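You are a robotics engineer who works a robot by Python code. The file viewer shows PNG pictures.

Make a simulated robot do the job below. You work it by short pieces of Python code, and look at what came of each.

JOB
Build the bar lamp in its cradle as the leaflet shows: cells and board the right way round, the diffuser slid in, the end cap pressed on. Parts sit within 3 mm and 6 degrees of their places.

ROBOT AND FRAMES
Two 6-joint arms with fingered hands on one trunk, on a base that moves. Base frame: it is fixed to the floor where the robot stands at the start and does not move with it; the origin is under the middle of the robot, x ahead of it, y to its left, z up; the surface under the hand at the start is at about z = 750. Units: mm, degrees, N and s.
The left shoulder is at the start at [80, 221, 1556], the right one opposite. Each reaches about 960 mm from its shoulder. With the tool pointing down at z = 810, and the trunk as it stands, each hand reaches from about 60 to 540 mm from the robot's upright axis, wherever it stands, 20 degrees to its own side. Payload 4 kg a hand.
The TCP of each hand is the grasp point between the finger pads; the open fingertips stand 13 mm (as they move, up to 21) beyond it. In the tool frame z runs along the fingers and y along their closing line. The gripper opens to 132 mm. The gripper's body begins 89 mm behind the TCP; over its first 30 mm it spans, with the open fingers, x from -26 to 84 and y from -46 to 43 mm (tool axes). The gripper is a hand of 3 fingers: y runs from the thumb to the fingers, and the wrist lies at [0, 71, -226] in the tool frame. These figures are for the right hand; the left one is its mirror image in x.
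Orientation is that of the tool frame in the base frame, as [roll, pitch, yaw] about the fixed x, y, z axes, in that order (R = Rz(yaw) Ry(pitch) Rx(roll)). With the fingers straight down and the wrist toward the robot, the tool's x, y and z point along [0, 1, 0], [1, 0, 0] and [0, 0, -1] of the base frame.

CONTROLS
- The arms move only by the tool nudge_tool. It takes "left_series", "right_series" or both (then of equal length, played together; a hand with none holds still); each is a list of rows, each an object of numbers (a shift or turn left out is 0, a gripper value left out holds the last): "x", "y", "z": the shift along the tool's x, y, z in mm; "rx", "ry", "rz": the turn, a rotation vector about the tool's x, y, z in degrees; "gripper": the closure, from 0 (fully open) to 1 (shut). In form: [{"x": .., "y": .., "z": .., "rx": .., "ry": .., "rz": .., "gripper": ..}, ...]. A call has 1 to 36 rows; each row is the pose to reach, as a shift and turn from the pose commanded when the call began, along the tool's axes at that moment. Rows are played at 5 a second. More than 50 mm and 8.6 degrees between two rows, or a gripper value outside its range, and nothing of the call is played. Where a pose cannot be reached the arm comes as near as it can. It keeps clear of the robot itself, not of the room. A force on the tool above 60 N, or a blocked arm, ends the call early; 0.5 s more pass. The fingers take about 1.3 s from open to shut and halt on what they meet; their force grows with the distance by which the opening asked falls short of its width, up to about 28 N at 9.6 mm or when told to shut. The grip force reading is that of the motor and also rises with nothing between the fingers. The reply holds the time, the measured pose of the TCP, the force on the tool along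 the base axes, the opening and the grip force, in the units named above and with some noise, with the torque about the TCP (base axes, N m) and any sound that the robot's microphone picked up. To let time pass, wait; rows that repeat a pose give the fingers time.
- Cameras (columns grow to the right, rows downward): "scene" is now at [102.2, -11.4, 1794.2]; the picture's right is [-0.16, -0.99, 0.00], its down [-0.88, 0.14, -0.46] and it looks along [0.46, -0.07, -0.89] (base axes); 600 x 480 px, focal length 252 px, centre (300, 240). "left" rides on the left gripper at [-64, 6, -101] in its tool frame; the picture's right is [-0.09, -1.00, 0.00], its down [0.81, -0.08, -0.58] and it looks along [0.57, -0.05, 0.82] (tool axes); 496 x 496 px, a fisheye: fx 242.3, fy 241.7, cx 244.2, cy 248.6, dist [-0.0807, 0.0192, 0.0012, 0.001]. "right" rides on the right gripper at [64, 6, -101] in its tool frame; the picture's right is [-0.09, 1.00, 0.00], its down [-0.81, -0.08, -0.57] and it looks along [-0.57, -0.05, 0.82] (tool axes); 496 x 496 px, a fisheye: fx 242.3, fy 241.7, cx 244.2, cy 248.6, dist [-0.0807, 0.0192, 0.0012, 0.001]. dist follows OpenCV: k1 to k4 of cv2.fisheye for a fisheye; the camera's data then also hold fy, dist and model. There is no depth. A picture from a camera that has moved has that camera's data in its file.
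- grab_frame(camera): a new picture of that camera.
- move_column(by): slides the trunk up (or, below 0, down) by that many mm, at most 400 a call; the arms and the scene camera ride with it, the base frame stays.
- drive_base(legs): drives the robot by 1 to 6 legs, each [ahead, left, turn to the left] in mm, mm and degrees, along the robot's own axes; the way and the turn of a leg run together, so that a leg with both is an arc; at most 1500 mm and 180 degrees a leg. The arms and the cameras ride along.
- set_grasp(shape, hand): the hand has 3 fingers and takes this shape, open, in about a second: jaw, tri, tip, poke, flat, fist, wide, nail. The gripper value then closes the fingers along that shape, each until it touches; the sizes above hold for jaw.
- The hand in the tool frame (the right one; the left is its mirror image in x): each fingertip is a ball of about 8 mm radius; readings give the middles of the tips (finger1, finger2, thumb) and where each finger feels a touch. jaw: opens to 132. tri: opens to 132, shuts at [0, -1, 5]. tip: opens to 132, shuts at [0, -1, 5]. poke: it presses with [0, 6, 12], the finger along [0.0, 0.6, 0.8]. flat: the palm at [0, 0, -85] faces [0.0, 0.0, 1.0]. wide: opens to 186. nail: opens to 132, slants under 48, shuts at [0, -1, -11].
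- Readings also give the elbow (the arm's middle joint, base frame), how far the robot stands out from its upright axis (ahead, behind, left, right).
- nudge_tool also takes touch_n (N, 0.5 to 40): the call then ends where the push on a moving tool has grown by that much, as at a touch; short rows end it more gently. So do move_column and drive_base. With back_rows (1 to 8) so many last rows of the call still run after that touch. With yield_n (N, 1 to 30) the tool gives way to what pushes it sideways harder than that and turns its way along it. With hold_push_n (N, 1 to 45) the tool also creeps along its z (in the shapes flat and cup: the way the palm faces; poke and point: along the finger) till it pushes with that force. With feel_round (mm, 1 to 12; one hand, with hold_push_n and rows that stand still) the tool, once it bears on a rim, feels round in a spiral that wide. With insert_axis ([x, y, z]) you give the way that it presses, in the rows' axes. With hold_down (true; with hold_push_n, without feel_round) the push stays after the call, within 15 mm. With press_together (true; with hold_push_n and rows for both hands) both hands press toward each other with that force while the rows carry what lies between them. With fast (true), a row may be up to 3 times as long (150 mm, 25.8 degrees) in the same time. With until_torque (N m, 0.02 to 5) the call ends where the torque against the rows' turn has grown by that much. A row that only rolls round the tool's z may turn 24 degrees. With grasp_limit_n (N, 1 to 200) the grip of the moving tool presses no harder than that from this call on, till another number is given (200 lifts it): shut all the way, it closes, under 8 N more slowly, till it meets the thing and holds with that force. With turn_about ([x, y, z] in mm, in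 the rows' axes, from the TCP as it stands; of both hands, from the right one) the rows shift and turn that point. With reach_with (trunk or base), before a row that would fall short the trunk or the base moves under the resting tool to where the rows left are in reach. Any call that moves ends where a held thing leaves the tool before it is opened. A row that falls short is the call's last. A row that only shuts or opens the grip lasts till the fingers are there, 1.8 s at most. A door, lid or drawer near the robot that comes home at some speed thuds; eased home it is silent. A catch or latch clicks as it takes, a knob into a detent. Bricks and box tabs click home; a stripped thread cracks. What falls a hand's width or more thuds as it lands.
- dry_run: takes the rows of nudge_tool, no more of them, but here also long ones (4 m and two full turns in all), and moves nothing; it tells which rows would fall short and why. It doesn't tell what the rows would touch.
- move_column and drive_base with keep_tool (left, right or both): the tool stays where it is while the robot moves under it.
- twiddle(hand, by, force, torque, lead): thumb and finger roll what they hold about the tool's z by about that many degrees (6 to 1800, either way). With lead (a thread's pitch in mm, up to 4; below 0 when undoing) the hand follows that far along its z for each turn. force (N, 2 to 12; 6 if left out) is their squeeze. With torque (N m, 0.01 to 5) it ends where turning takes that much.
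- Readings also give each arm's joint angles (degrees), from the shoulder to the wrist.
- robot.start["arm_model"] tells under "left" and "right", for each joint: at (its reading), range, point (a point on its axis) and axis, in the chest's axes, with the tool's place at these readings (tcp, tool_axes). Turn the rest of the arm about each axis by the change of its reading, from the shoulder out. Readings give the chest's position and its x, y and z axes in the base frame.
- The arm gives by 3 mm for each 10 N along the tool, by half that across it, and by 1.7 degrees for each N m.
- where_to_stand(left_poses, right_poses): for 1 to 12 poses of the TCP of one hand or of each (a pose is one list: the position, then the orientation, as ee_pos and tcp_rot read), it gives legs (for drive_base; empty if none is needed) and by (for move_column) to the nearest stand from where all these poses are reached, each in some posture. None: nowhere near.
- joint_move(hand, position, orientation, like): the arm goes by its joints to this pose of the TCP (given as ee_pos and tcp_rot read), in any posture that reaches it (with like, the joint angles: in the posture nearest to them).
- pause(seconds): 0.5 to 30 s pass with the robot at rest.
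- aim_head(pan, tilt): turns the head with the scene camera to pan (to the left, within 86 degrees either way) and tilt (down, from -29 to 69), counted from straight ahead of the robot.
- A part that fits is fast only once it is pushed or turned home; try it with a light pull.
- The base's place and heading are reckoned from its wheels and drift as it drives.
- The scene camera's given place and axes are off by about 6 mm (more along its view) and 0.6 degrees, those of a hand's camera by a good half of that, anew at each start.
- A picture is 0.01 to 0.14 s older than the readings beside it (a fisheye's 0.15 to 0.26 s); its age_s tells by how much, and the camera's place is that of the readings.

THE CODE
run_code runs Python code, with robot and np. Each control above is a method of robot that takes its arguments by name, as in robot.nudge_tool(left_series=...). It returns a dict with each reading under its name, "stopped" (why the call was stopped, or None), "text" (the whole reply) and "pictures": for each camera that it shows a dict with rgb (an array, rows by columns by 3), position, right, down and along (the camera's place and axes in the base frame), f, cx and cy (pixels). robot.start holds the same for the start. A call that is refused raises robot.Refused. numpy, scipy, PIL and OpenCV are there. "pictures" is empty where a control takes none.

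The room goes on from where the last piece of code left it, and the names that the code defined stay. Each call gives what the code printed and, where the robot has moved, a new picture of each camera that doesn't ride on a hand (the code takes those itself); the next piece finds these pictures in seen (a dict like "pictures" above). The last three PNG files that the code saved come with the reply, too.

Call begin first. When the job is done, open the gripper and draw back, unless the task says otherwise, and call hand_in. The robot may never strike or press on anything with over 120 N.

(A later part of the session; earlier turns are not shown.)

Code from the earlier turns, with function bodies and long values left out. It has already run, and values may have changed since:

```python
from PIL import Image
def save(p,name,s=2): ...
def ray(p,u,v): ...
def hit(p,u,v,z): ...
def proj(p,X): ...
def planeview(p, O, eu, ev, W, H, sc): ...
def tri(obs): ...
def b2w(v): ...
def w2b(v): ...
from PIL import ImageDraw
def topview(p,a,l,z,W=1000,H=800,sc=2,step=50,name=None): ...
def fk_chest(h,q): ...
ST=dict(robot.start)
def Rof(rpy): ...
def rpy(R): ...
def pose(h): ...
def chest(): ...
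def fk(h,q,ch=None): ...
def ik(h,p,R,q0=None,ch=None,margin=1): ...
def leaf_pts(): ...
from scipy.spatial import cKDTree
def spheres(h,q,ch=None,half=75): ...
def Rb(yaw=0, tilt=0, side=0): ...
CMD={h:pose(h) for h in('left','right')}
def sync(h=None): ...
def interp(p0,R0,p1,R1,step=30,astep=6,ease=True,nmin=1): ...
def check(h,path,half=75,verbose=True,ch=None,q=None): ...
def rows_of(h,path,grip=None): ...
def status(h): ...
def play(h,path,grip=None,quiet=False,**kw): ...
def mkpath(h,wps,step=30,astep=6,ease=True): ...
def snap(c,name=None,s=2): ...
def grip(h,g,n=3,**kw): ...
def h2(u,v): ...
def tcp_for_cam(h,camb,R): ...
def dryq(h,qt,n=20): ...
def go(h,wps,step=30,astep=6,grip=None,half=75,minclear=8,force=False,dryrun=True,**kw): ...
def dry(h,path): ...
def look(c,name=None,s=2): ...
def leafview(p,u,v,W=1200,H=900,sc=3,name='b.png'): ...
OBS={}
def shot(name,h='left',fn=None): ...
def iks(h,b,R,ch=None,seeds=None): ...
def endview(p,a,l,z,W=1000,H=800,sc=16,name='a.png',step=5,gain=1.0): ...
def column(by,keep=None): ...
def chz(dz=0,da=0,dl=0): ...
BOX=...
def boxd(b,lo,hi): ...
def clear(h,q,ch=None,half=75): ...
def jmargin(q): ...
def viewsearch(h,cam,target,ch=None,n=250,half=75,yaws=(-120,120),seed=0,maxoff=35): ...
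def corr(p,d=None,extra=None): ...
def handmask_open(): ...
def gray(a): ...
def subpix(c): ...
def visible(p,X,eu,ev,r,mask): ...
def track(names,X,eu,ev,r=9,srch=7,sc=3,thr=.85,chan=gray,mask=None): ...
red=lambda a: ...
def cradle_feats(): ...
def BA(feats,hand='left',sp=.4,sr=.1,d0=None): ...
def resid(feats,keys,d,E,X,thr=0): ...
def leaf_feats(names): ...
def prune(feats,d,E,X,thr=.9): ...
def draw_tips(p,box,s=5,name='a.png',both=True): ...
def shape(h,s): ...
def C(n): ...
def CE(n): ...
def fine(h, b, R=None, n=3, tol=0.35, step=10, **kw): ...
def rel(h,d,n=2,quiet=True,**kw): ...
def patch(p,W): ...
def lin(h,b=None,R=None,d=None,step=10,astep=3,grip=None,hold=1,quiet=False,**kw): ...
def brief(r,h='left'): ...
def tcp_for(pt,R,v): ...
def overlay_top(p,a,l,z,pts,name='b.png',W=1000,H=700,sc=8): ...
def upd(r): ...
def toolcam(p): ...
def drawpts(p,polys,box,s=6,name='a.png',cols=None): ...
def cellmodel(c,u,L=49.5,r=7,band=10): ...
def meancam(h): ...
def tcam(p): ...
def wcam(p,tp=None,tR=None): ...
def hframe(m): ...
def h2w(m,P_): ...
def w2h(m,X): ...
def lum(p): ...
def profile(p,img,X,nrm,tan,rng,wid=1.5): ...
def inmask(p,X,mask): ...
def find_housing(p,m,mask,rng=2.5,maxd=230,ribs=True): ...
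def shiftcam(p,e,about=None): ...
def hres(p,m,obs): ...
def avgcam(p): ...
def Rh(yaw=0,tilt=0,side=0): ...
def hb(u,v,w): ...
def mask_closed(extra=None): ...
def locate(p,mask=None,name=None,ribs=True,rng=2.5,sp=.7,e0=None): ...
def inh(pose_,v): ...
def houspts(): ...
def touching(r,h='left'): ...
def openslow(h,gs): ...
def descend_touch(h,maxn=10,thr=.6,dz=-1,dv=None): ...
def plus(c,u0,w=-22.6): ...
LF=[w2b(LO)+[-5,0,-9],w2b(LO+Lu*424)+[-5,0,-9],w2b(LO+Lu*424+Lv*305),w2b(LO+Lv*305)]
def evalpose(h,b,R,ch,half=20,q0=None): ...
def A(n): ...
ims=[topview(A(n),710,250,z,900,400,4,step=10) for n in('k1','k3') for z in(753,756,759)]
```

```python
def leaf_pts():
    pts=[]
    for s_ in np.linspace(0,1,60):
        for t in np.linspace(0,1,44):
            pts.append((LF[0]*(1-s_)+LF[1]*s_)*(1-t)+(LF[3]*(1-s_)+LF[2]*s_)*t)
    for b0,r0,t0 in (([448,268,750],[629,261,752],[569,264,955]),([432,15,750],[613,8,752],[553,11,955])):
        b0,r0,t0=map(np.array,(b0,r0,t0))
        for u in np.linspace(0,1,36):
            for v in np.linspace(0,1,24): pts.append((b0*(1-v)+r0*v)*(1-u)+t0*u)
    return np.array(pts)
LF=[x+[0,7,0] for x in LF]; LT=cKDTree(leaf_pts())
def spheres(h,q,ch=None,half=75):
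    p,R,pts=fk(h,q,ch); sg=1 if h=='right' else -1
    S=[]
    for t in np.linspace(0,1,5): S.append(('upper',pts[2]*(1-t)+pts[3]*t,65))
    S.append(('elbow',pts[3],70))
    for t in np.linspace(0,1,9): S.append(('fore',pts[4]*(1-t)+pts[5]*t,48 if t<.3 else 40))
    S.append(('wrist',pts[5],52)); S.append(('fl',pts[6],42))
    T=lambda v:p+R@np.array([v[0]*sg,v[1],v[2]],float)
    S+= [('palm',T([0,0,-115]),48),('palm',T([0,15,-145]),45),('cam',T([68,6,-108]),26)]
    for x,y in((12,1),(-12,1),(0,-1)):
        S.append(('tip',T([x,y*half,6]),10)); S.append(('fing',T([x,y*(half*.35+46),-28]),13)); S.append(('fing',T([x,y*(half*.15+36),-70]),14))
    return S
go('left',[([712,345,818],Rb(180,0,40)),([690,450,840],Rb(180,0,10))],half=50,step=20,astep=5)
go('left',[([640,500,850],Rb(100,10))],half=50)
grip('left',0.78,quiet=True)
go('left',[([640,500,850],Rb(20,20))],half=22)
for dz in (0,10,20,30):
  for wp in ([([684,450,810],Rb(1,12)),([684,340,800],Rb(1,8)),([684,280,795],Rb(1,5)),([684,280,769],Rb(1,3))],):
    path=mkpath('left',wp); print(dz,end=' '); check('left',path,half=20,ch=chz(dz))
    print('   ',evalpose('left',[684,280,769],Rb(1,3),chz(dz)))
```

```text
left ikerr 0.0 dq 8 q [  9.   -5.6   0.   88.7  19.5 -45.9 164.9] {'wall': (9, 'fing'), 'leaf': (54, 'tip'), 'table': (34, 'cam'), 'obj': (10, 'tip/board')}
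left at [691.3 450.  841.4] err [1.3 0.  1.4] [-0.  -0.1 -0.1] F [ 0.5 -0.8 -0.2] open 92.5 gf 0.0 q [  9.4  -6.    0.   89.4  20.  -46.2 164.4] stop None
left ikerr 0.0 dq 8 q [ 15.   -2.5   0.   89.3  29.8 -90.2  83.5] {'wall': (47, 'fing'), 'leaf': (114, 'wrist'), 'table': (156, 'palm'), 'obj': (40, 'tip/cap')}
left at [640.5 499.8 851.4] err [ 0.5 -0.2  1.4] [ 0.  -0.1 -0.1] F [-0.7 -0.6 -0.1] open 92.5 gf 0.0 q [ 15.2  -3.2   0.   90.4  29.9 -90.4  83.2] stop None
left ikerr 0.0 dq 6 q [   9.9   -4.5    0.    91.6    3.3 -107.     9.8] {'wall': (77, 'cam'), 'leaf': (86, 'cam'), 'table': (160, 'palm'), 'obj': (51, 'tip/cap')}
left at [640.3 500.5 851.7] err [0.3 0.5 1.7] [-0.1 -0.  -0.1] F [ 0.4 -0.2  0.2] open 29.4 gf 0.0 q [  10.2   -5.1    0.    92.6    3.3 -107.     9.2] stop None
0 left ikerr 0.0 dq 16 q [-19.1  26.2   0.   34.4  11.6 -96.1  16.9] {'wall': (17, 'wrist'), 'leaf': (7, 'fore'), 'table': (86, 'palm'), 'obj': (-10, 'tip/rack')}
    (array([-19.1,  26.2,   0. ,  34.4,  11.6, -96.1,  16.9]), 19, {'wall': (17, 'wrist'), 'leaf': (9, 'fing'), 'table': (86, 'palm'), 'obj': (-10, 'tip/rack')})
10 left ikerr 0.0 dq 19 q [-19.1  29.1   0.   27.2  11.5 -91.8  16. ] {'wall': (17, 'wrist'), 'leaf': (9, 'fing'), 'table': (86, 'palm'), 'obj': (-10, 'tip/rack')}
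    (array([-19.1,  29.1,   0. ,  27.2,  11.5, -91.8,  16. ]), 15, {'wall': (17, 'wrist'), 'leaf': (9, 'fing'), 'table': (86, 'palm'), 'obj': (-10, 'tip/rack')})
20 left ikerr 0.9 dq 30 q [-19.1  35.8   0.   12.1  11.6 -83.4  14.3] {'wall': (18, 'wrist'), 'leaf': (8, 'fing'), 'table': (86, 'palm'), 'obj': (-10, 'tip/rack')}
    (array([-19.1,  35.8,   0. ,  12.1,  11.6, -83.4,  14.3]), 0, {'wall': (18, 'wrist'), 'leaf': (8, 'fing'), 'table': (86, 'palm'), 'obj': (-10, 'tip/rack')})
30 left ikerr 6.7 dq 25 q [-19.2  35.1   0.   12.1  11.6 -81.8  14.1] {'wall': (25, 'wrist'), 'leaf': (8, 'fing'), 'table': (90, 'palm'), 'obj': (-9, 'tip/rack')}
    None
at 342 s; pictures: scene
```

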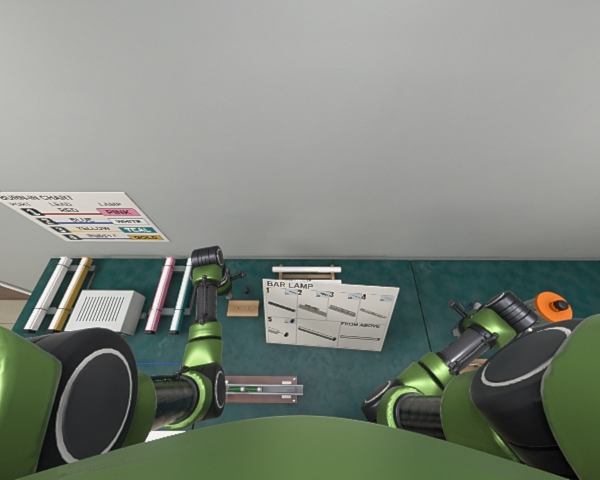

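```python
column(10,keep='left')
IGN={'rack','board','diff'}
go('left',[([684,480,815],Rb(1,10)),([684,400,797],Rb(1,4))],half=22,step=20)
go('left',[([684,330,792],Rb(1,3.5))],half=22,step=12); shot('k4',fn='a.png')
snap('scene','b.png',3)
```

```text
chest z 1524.2 None
left at [640.5 500.5 851.5] err [0. 0. 0.] [0. 0. 0.] F [-0.6  0.2  0. ] open 29.4 gf 0.0 q [  10.2   -4.9    0.    91.2    3.2 -105.8    9.2] stop None
right at [ 512.7 -292.7  957.1] err [0. 0. 0.] [0. 0. 0.] F [ 0.4 -0.3 -0.2] open 39.2 gf 0.1 q [  55.   -12.9    0.   115.4   -1.5 -110.3   -9.7] stop None
left ikerr 0.0 dq 6 q [  -4.7   16.3    0.    54.3    3.  -106.6    4.9] {'wall': (21, 'wrist'), 'leaf': (52, 'fore'), 'table': (114, 'palm'), 'obj': (5, 'tip/cap')}
Traceback (most recent call last):
  File "code78", line 4, in <module>
    go('left',[([684,480,815],Rb(1,10)),([684,400,797],Rb(1,4))],half=22,step=20)
    ~~^^^^^^^^^^^^^^^^^^^^^^^^^^^^^^^^^^^^^^^^^^^^^^^^^^^^^^^^^^^^^^^^^^^^^^^^^^^
  File "code16", line 5, in go
    if not force and (e>4 or min(v[0] for v in w.values())<minclear): raise RuntimeError('path not ok')
                                                                      ^^^^^^^^^^^^^^^^^^^^^^^^^^^^^^^^^
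RuntimeError: path not ok
at 343 s; pictures: scene
```

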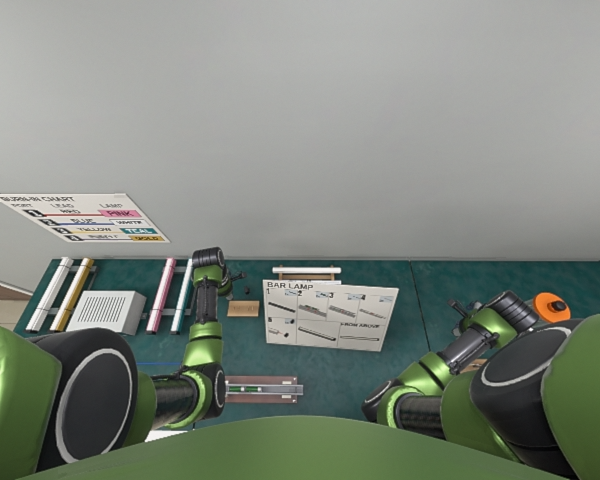

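```python
go('left',[([688,480,820],Rb(1,10)),([688,420,815],Rb(1,8)),([684,380,795],Rb(1,4))],half=22,step=20)
go('left',[([684,330,790],Rb(1,3.5))],half=22,step=12); shot('k4',fn='a.png')
s=snap('scene'); Image.fromarray(s['rgb']).crop((190,210,340,360)).resize((1050,1050),Image.LANCZOS).save('b.png')
```

```text
left ikerr 0.0 dq 6 q [  -7.2   16.9    0.    53.     4.5 -105.8    7.3] {'wall': (21, 'wrist'), 'leaf': (40, 'fore'), 'table': (112, 'palm'), 'obj': (16, 'tip/cap')}
left at [684.1 379.7 793.8] err [ 0.1 -0.3 -1.2] [ 0.2  0.1 -0.1] F [ 0.   0.3 -0.6] open 29.3 gf 0.0 q [  -7.3   16.     0.    54.7    4.4 -106.4    7.5] stop None
left ikerr 0.0 dq 2 q [ -13.3   19.8    0.    47.7    8.3 -103.2   12.9] {'wall': (19, 'wrist'), 'leaf': (18, 'fore'), 'table': (107, 'palm'), 'obj': (26, 'tip/lbase')}
left at [684.9 328.3 790.7] err [ 0.9 -1.7  0.7] [-0.1  0.1 -0.1] F [-0.1  0.2  0.7] open 29.3 gf 0.0 q [ -13.4   18.8    0.    49.5    8.4 -103.8   12.9] stop None
at 350 s; pictures: scene, a.png, b.png
```

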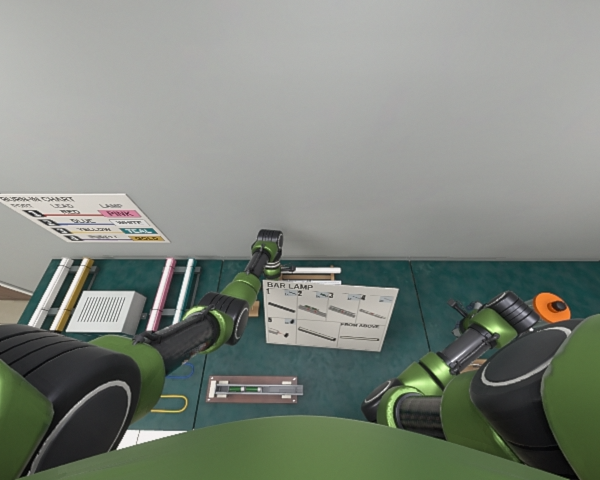

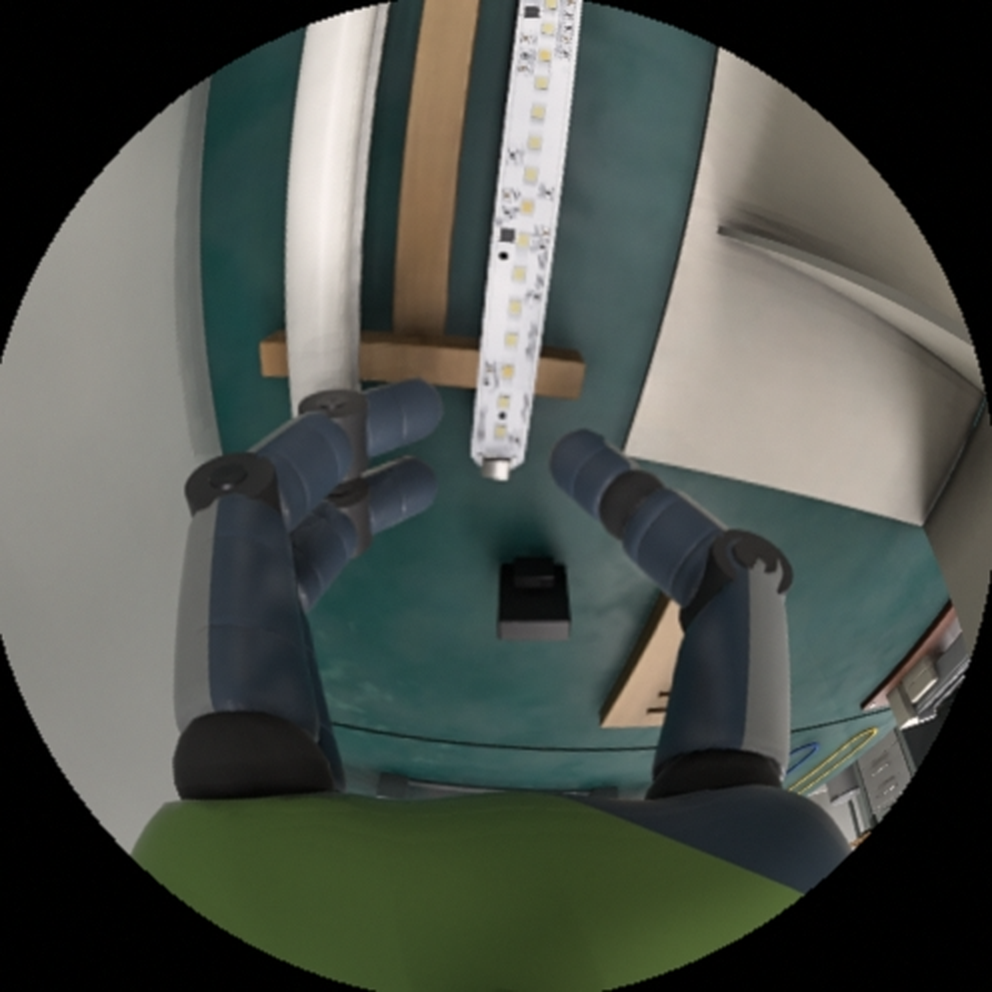

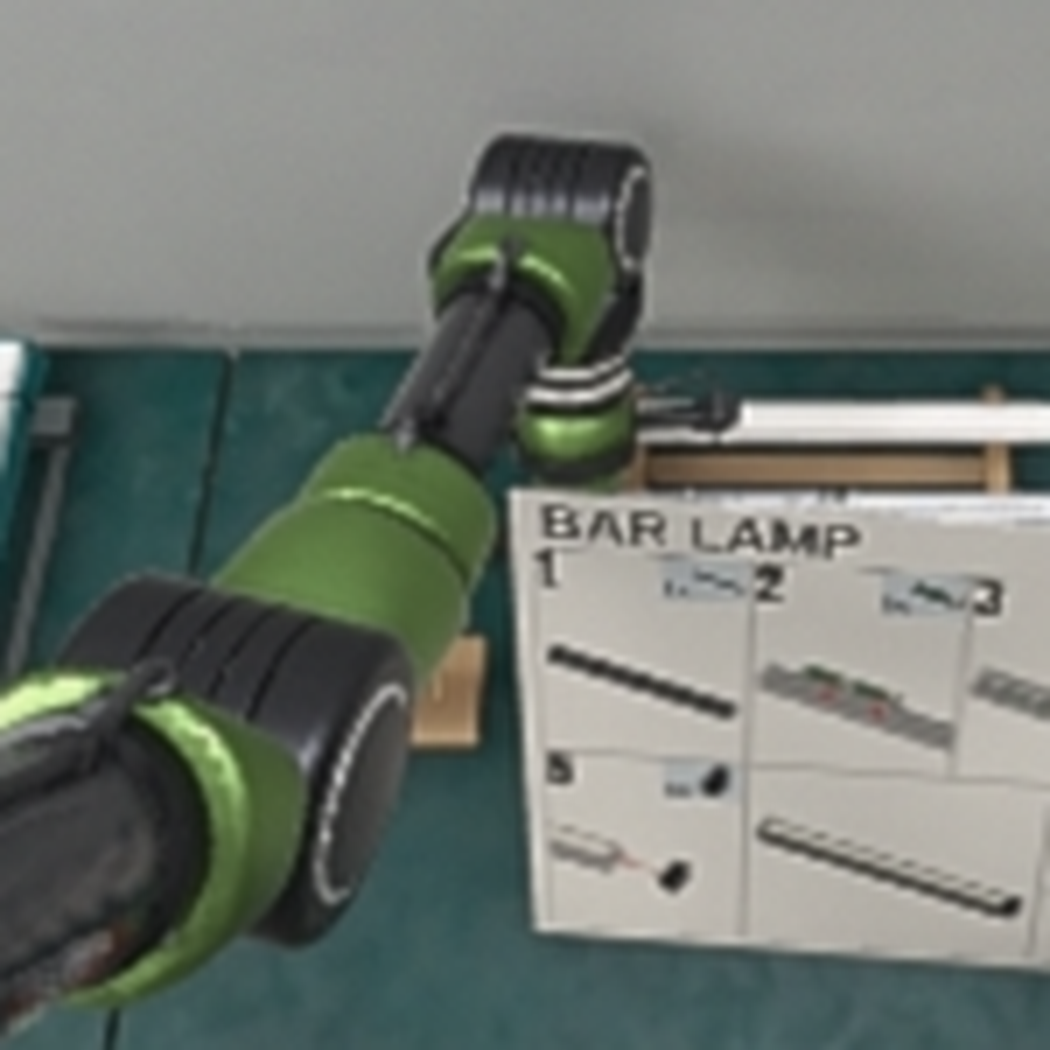

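```python
go('left',[([684,281,784],Rb(1,3))],half=22,step=8,minclear=6); p=shot('k5',fn='a.png'); brief(ST)
def tipsb(h='left'):
    tp,tR=pose(h); return np.array([w2b(tp+tR@np.array(t)) for t in ST[h+'_fingertips']])
print(tipsb())
overlay_top(A('k5'),700,265,763.6,[(t[0],t[1],8) for t in tipsb()],W=1500,H=800,sc=7,name='b.png')
ims=[topview(A(n),690,275,763.6,1500,300,8,step=10) for n in('k4','k5','k1','k2')]
Image.fromarray(np.vstack(ims)).save('c.png')
```

```text
left ikerr 0.0 dq 2 q [-19.   24.5   0.   38.9  11.6 -98.8  17.3] {'wall': (17, 'wrist'), 'leaf': (11, 'fing'), 'table': (101, 'palm'), 'obj': (22, 'tip/lbase')}
left at [683.6 279.3 783.9] err [-0.4 -1.7 -0.1] [-0.   0.2 -0.1] F [ 0.1 -0.   0. ] open 29.3 gf 0.1 q [-19.1  23.2   0.   41.2  11.7 -99.7  17.6] stop None
[683.8 279.7 783.5] F [ 0.5 -0.2  0.2] T [-0.01, 0.01, 0.01] {'mean force': [0.49, -0.04, -0.01], 'opening': 29.3, 'grip_force': 0.1, 'fingertips': [[-11.2, 21.5, 5.0], [11.5, 23.2, 4.4], [0.4, -23.0, 3.8]]} {} None
[[705.6 268.8 779.6]
 [707.  291.5 780.2]
 [661.  279.7 778.6]]
at 353 s; pictures: scene, a.png, b.png, c.png
```

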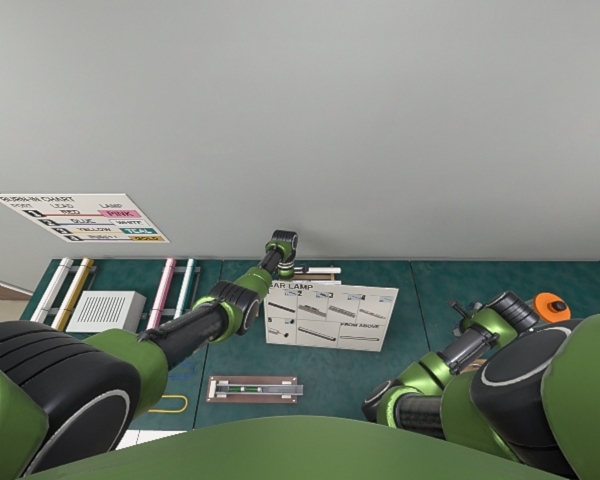

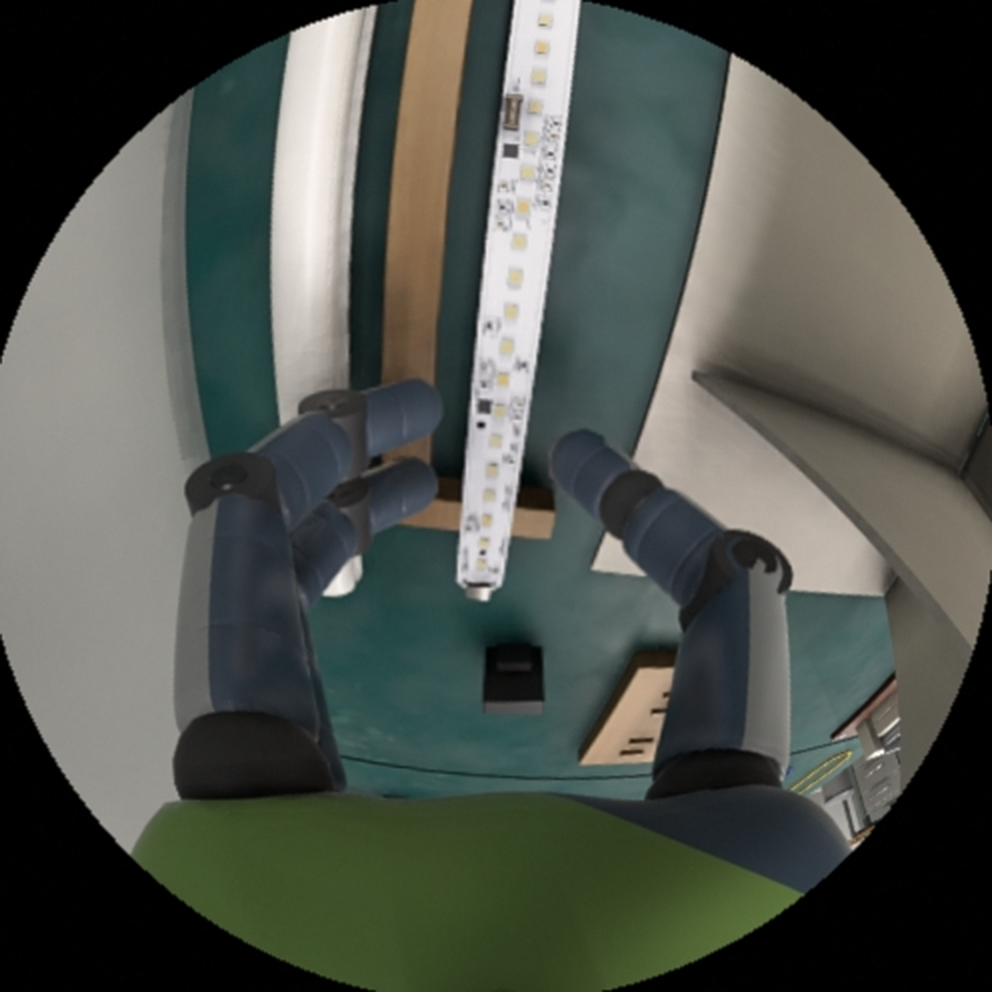

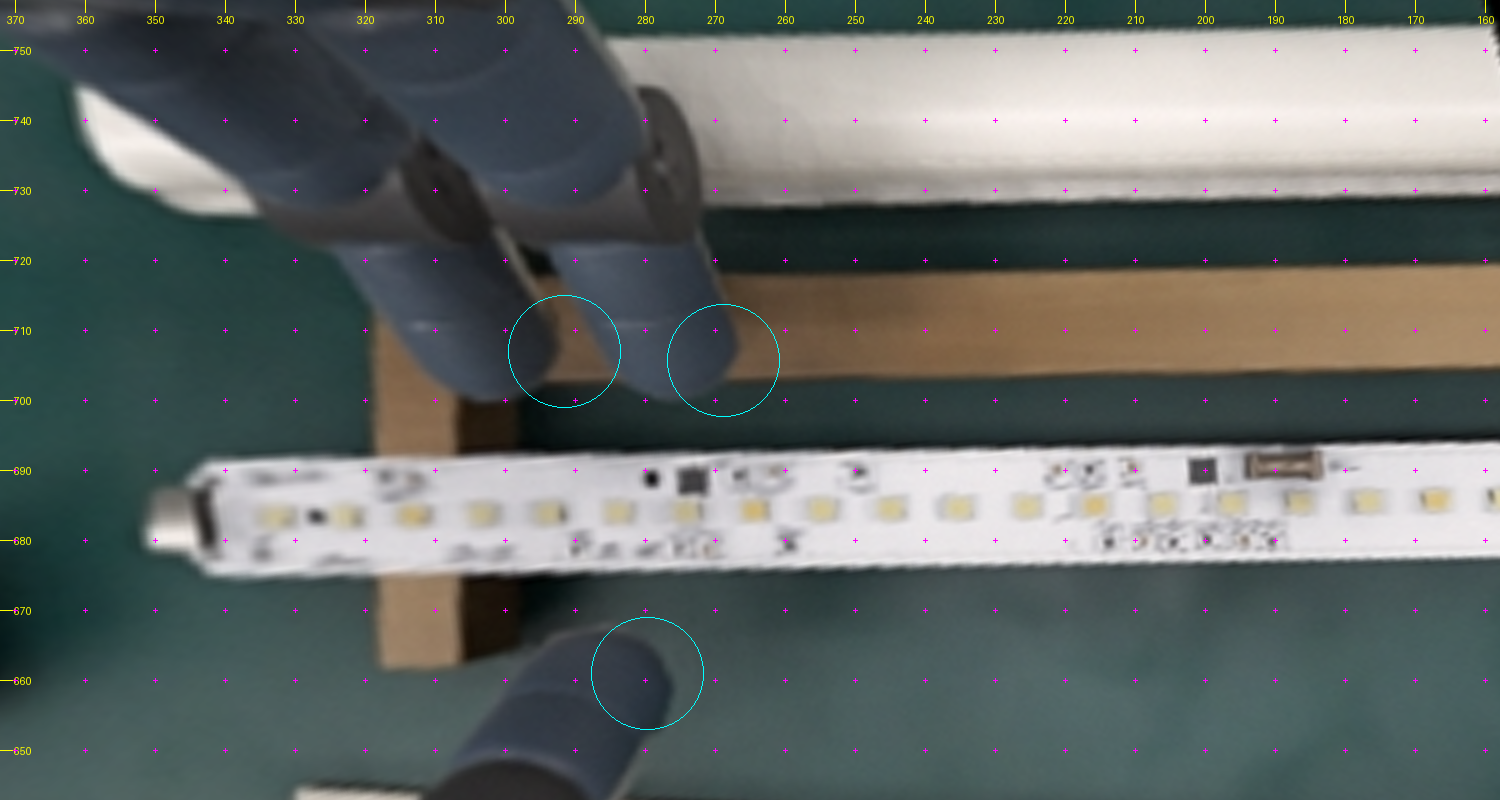

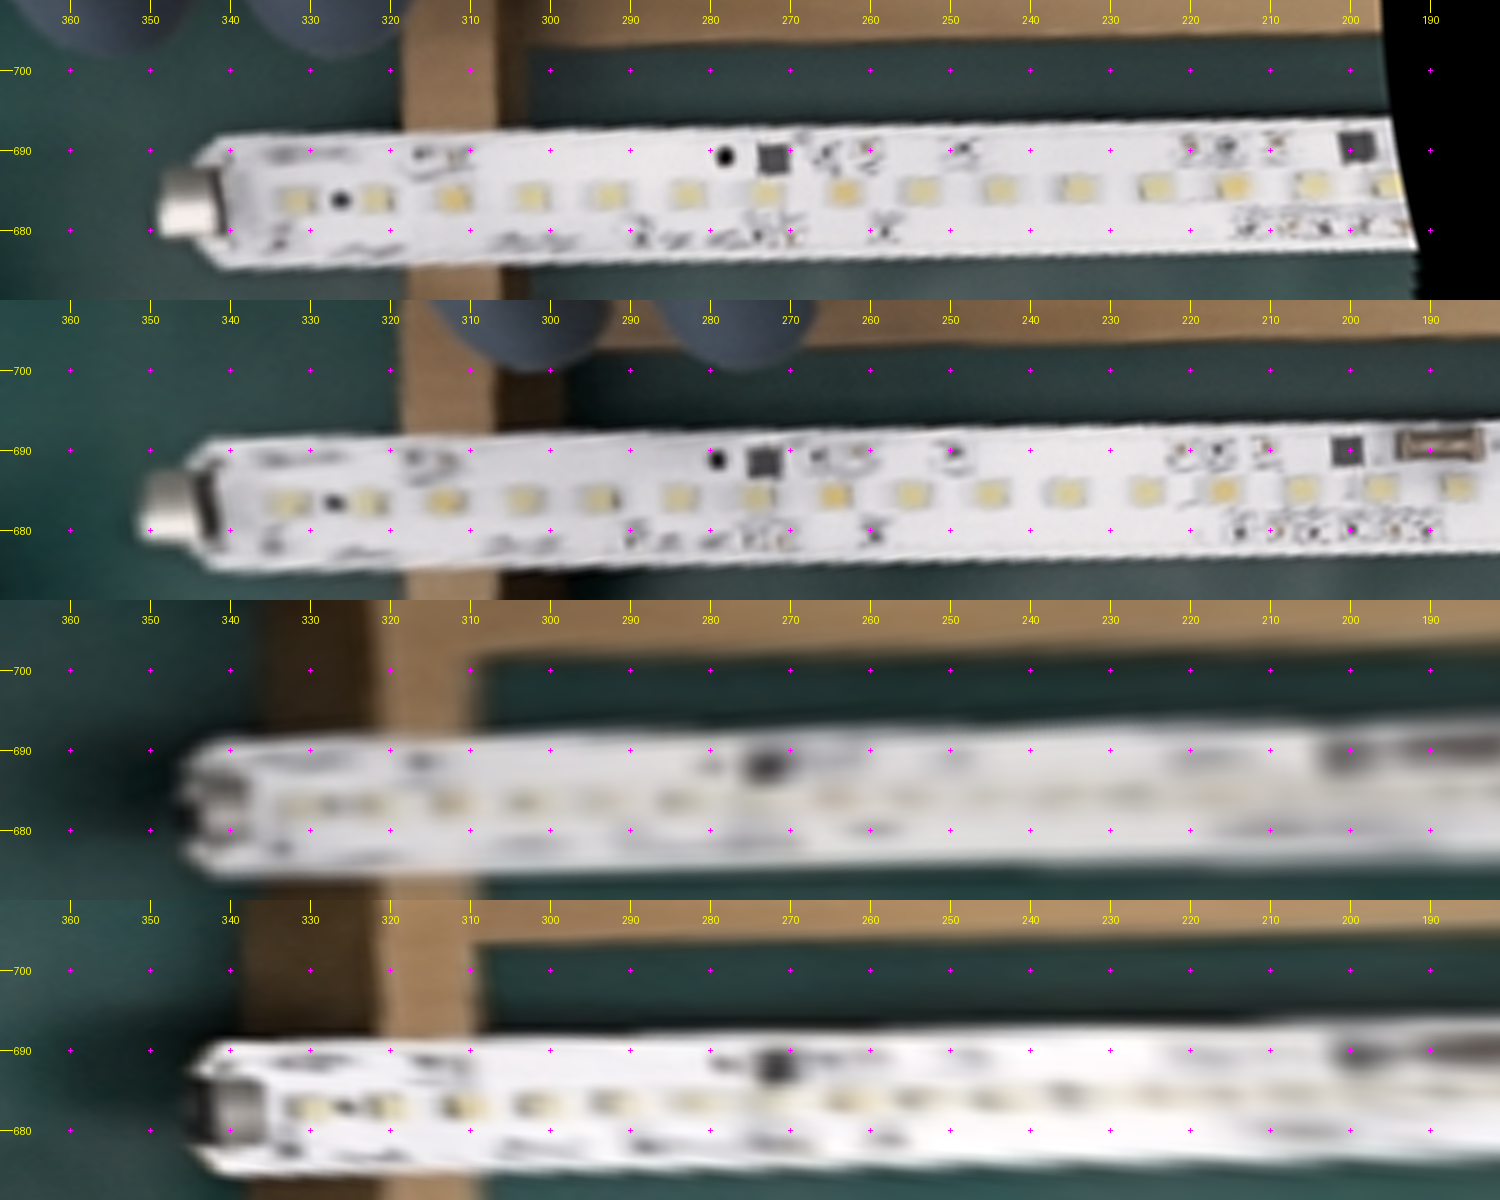

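```python
def onx(p,u,v,x):
    c=tcam(p); d=ray(c,u,v); return c['position']+d*(x-c['position'][0])/d[0]
for n,pts in (('k5',[(328,403),(228,477)]),('p5',[(347,401),(248,472)]),('p6',[(379,402),(270,470)]),('h3',[(200,411),(170,491)])):
    print(n,OBS[n]['tips'][0],[onx(OBS[n],*h2(*uv),-20.5) for uv in pts])
print('thumb',onx(OBS['k5'],*h2(630,500),-2),onx(OBS['k5'],*h2(752,553),-10))
box=(85,170,230,270); c=tcam(OBS['k5'])
th=np.linspace(0,6.3,50)
j=onx(OBS['k5'],*h2(328,403),-20.5)
drawpts(c,[np.c_[th*0-20.5,j[1]+r*np.cos(th),j[2]+r*np.sin(th)] for r in(8,)]+[np.c_[th*0-12,22+8*np.cos(th),5+8*np.sin(th)]],box,8,'a.png');
```

```text
k5 [-11.2, 21.5, 5.0] [array([-20.5,  38.4, -11.8]), array([-20.5,  48.4, -42.4])]
p5 [-12.2, 19.3, 6.2] [array([-20.5,  34.4, -10.4]), array([-20.5,  45.1, -40.5])]
p6 [-12.3, 12.6, 6.1] [array([-20.5,  27.2, -10.2]), array([-20.5,  41.1, -39.4])]
h3 [-11.4, 73.2, 5.0] [array([-20.5,  69.6, -16.9]), array([-20.5,  58.5, -47.8])]
thumb [ -2.  -32.  -13.2] [-10.  -51.  -40.7]
at 353 s; pictures: a.png
```

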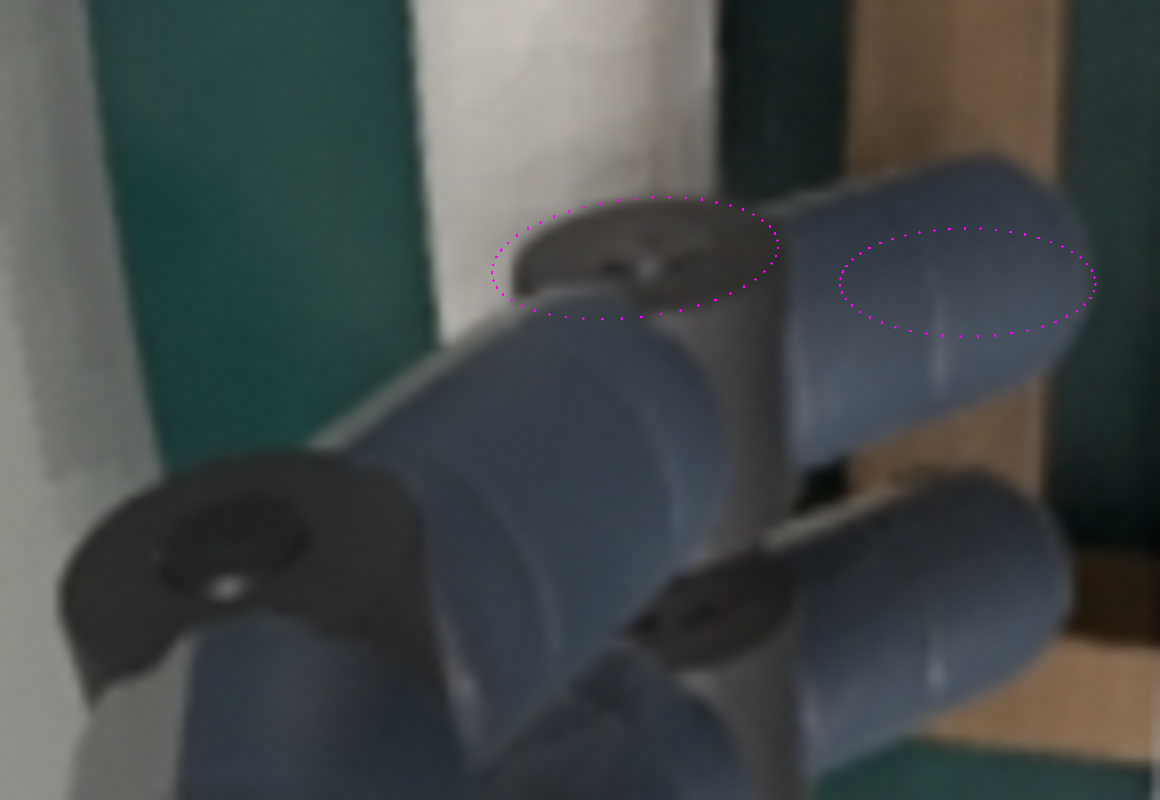

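```python
grip('left',0.84,quiet=True)
RBd=Rb(0.9,2.5)
lin('left',[683.3,281,775],RBd,step=3)
p=shot('k6'); print(tipsb(), w2b(avgcam(p)['position']))
overlay_top(A('k6'),690,280,763.6,[(t[0],t[1],8) for t in tipsb()],W=1000,H=700,sc=10,name='a.png')
for i in range(6):
    r=rel('left',[0,0,-1],n=3); print(round(w2b(CMD['left'][0])[2],1),w2b(r['left_ee_pos']),w2b(r['left_mean force']),r.get('left_touch'))
    if r.get('left_touch'): break
p=shot('k7',fn='c.png'); print(tipsb())
overlay_top(A('k7'),690,280,763.6,[(t[0],t[1],8) for t in tipsb()],W=1000,H=700,sc=10,name='b.png')
```

```text
left at [683.9 280.4 775.4] err [ 0.6 -0.6  0.4] [-0.   0.2  0.1] F [-0.2  0.2  0.8] open 21.0 gf 0.2 q [-19.   25.4   0.   35.8  11.7 -97.1  16.9] stop None
[[703.3 268.7 770.9]
 [701.5 292.4 771. ]
 [662.6 280.2 770.8]] [688.8 216.8 878.8]
774.0 [683.6 281.3 774.8] [-0.3 -0.2  0.2] None
773.0 [682.8 279.2 772.4] [-0.2  0.2 -0.4] None
772.0 [682.6 281.3 771.5] [-0.2  0.1 -0.2] None
771.0 [683.6 281.4 770.4] [-0.  -0.  -0.2] None
770.0 [684.5 280.8 770.1] [ 0.2  0.2 -0. ] None
769.0 [683.2 281.5 768.5] [ 0.4 -0.1 -0.1] None
[[702.9 270.1 764.1]
 [701.1 293.8 764.2]
 [662.2 281.6 764. ]]
at 361 s; pictures: scene, a.png, c.png, b.png
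```

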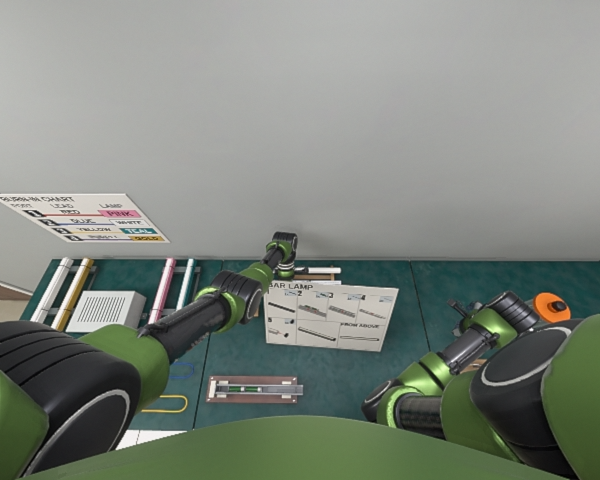

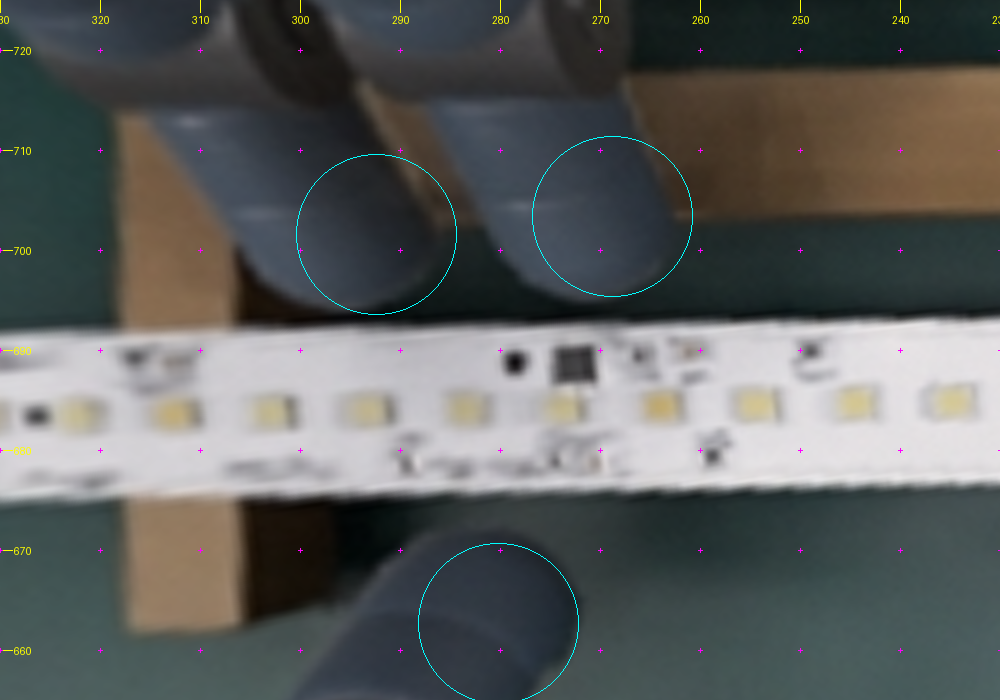

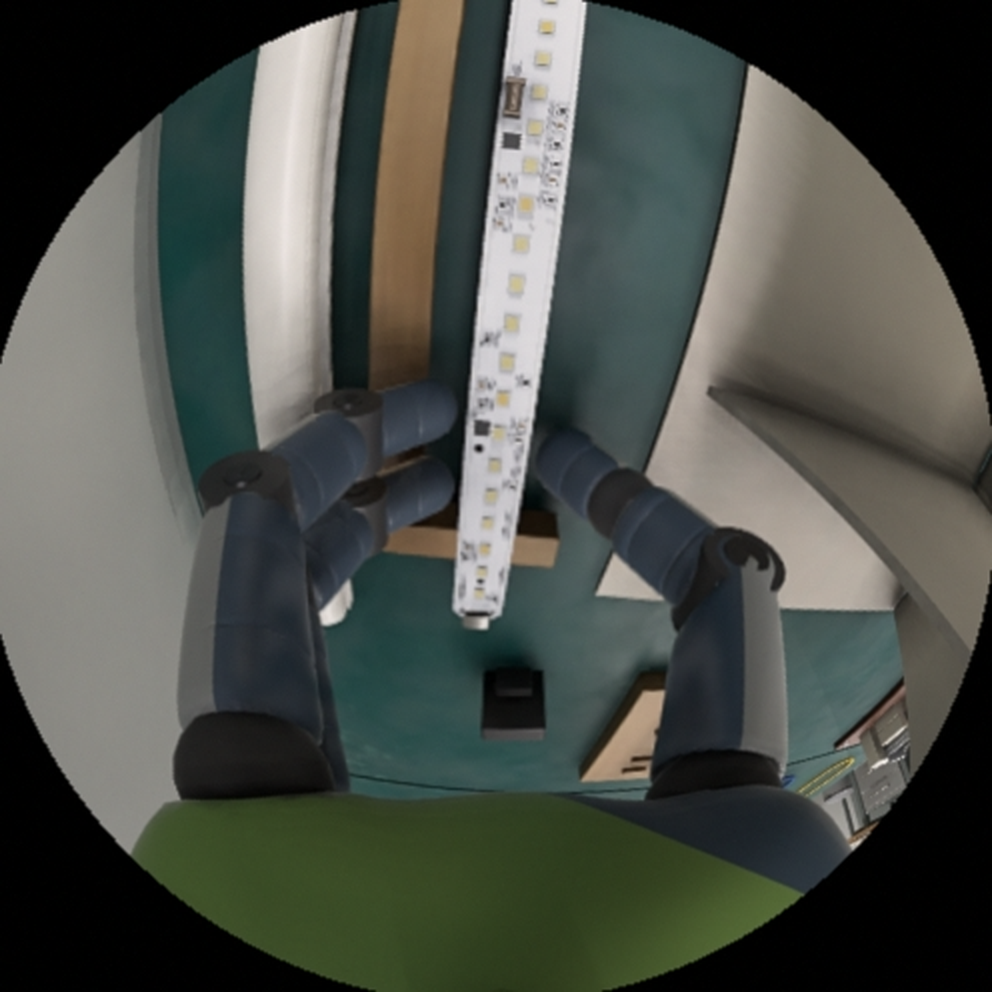

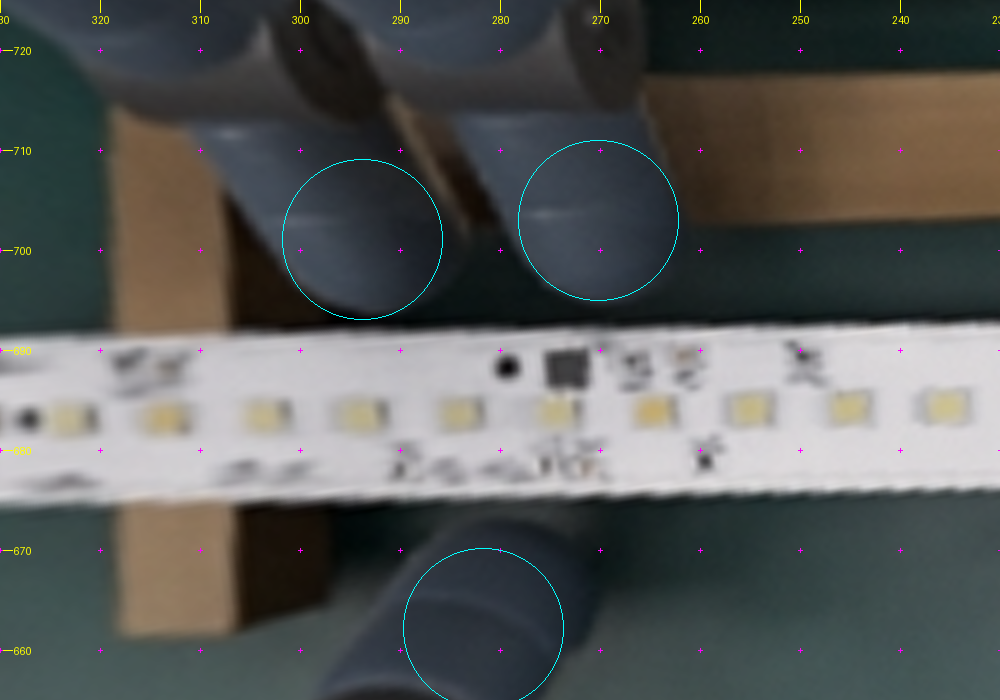

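```python
for i in range(4):
    r=rel('left',[0,0,-.8],n=3); print(round(w2b(CMD['left'][0])[2],1),w2b(r['left_ee_pos']),w2b(r['left_mean force']),r.get('left_touch'))
    if r.get('left_touch'): break
p=shot('k8'); print(tipsb(),w2b(p['position']))
```

```text
768.2 [683.9 279.9 767.9] [-0.2 -0.1 -0. ] None
767.4 [685.1 280.  767.2] [ 0.3 -0.3  1.1] [[-15.6, 20.4, 13.0], None, None]
[[703.2 268.1 762.9]
 [702.9 292.3 762.9]
 [664.  280.1 762.7]] [686.8 217.  867.6]
at 363 s; pictures: scene
```

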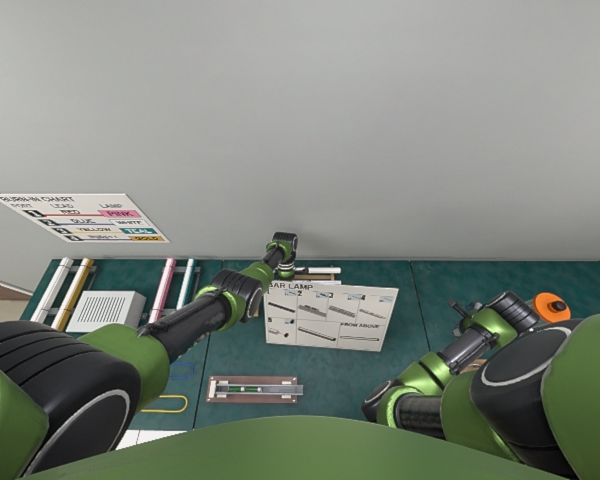

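```python
r=play('left',[CMD['left']]*7,grip=1.0,grasp_limit_n=7,quiet=True); brief(r)
p=shot('k9'); 
for dz in (2,3):
    r=rel('left',[0,0,dz],n=3); brief(r)
p=shot('k10',fn='a.png'); brief(ST)
def toolview(p,x,y,z,W=1500,H=300,sc=9,step=10):
    im=Image.fromarray(planeview(tcam(p),np.array([x,y,z],float),np.array([-1,0,0.]),np.array([0,-1,0.]),W,H,sc)); d=ImageDraw.Draw(im)
    for xx_ in range(int((x-W/2/sc)//step*step),int(x+W/2/sc)+step,step):
        X=W/2-(xx_-x)*sc; d.text((X-8,2),str(xx_),fill=(255,255,0))
        for yy_ in range(int((y-H/2/sc)//step*step),int(y+H/2/sc)+step,step):
            Y=H/2-(yy_-y)*sc; d.line([(X-2,Y),(X+2,Y)],fill=(255,0,255)); d.line([(X,Y-2),(X,Y+2)],fill=(255,0,255))
    return im
Image.fromarray(np.vstack([toolview(OBS[n],-20,0,4,sc=8) for n in('k8','k9','k10')])).save('b.png')
```

```text
[685.  280.1 766.9] F [-0.1  0.1 -0.8] T [0.01, 0.06, 0.02] {'mean force': [-0.05, -0.13, -0.1], 'opening': 0.0, 'grip_force': 6.9, 'fingertips': [[-12.9, 4.3, 4.2], [12.5, 3.6, 5.2], [0.3, -3.9, 3.4]]} {"left joints allow a turn about the tool's z of": [200.0, -150.0]} None
[682.7 281.  768.9] F [ 0.1 -0.9  0.4] T [0.02, 0.01, -0.02] {'mean force': [0.27, -0.11, -0.12], 'opening': 0.0, 'grip_force': 7.2, 'fingertips': [[-12.9, 4.3, 4.2], [12.5, 3.6, 5.2], [0.3, -3.9, 3.4]]} {"left joints allow a turn about the tool's z of": [200.0, -150.0]} None
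[684.1 280.7 771.4] F [ 0.7 -0.2  0. ] T [-0.0, -0.01, -0.02] {'mean force': [0.02, -0.11, 0.06], 'opening': 0.0, 'grip_force': 6.4, 'fingertips': [[-12.9, 4.3, 4.2], [12.5, 3.6, 5.2], [0.3, -3.9, 3.4]]} {"left joints allow a turn about the tool's z of": [200.0, -150.0]} None
[684.3 280.7 771.5] F [0.4 0.2 0.4] T [-0.04, -0.0, -0.01] {'mean force': [0.26, 0.1, -0.18], 'opening': 0.0, 'grip_force': 7.3, 'fingertips': [[-12.9, 4.3, 4.2], [12.5, 3.6, 5.2], [0.3, -3.9, 3.4]]} {} None
at 368 s; pictures: scene, a.png, b.png
```

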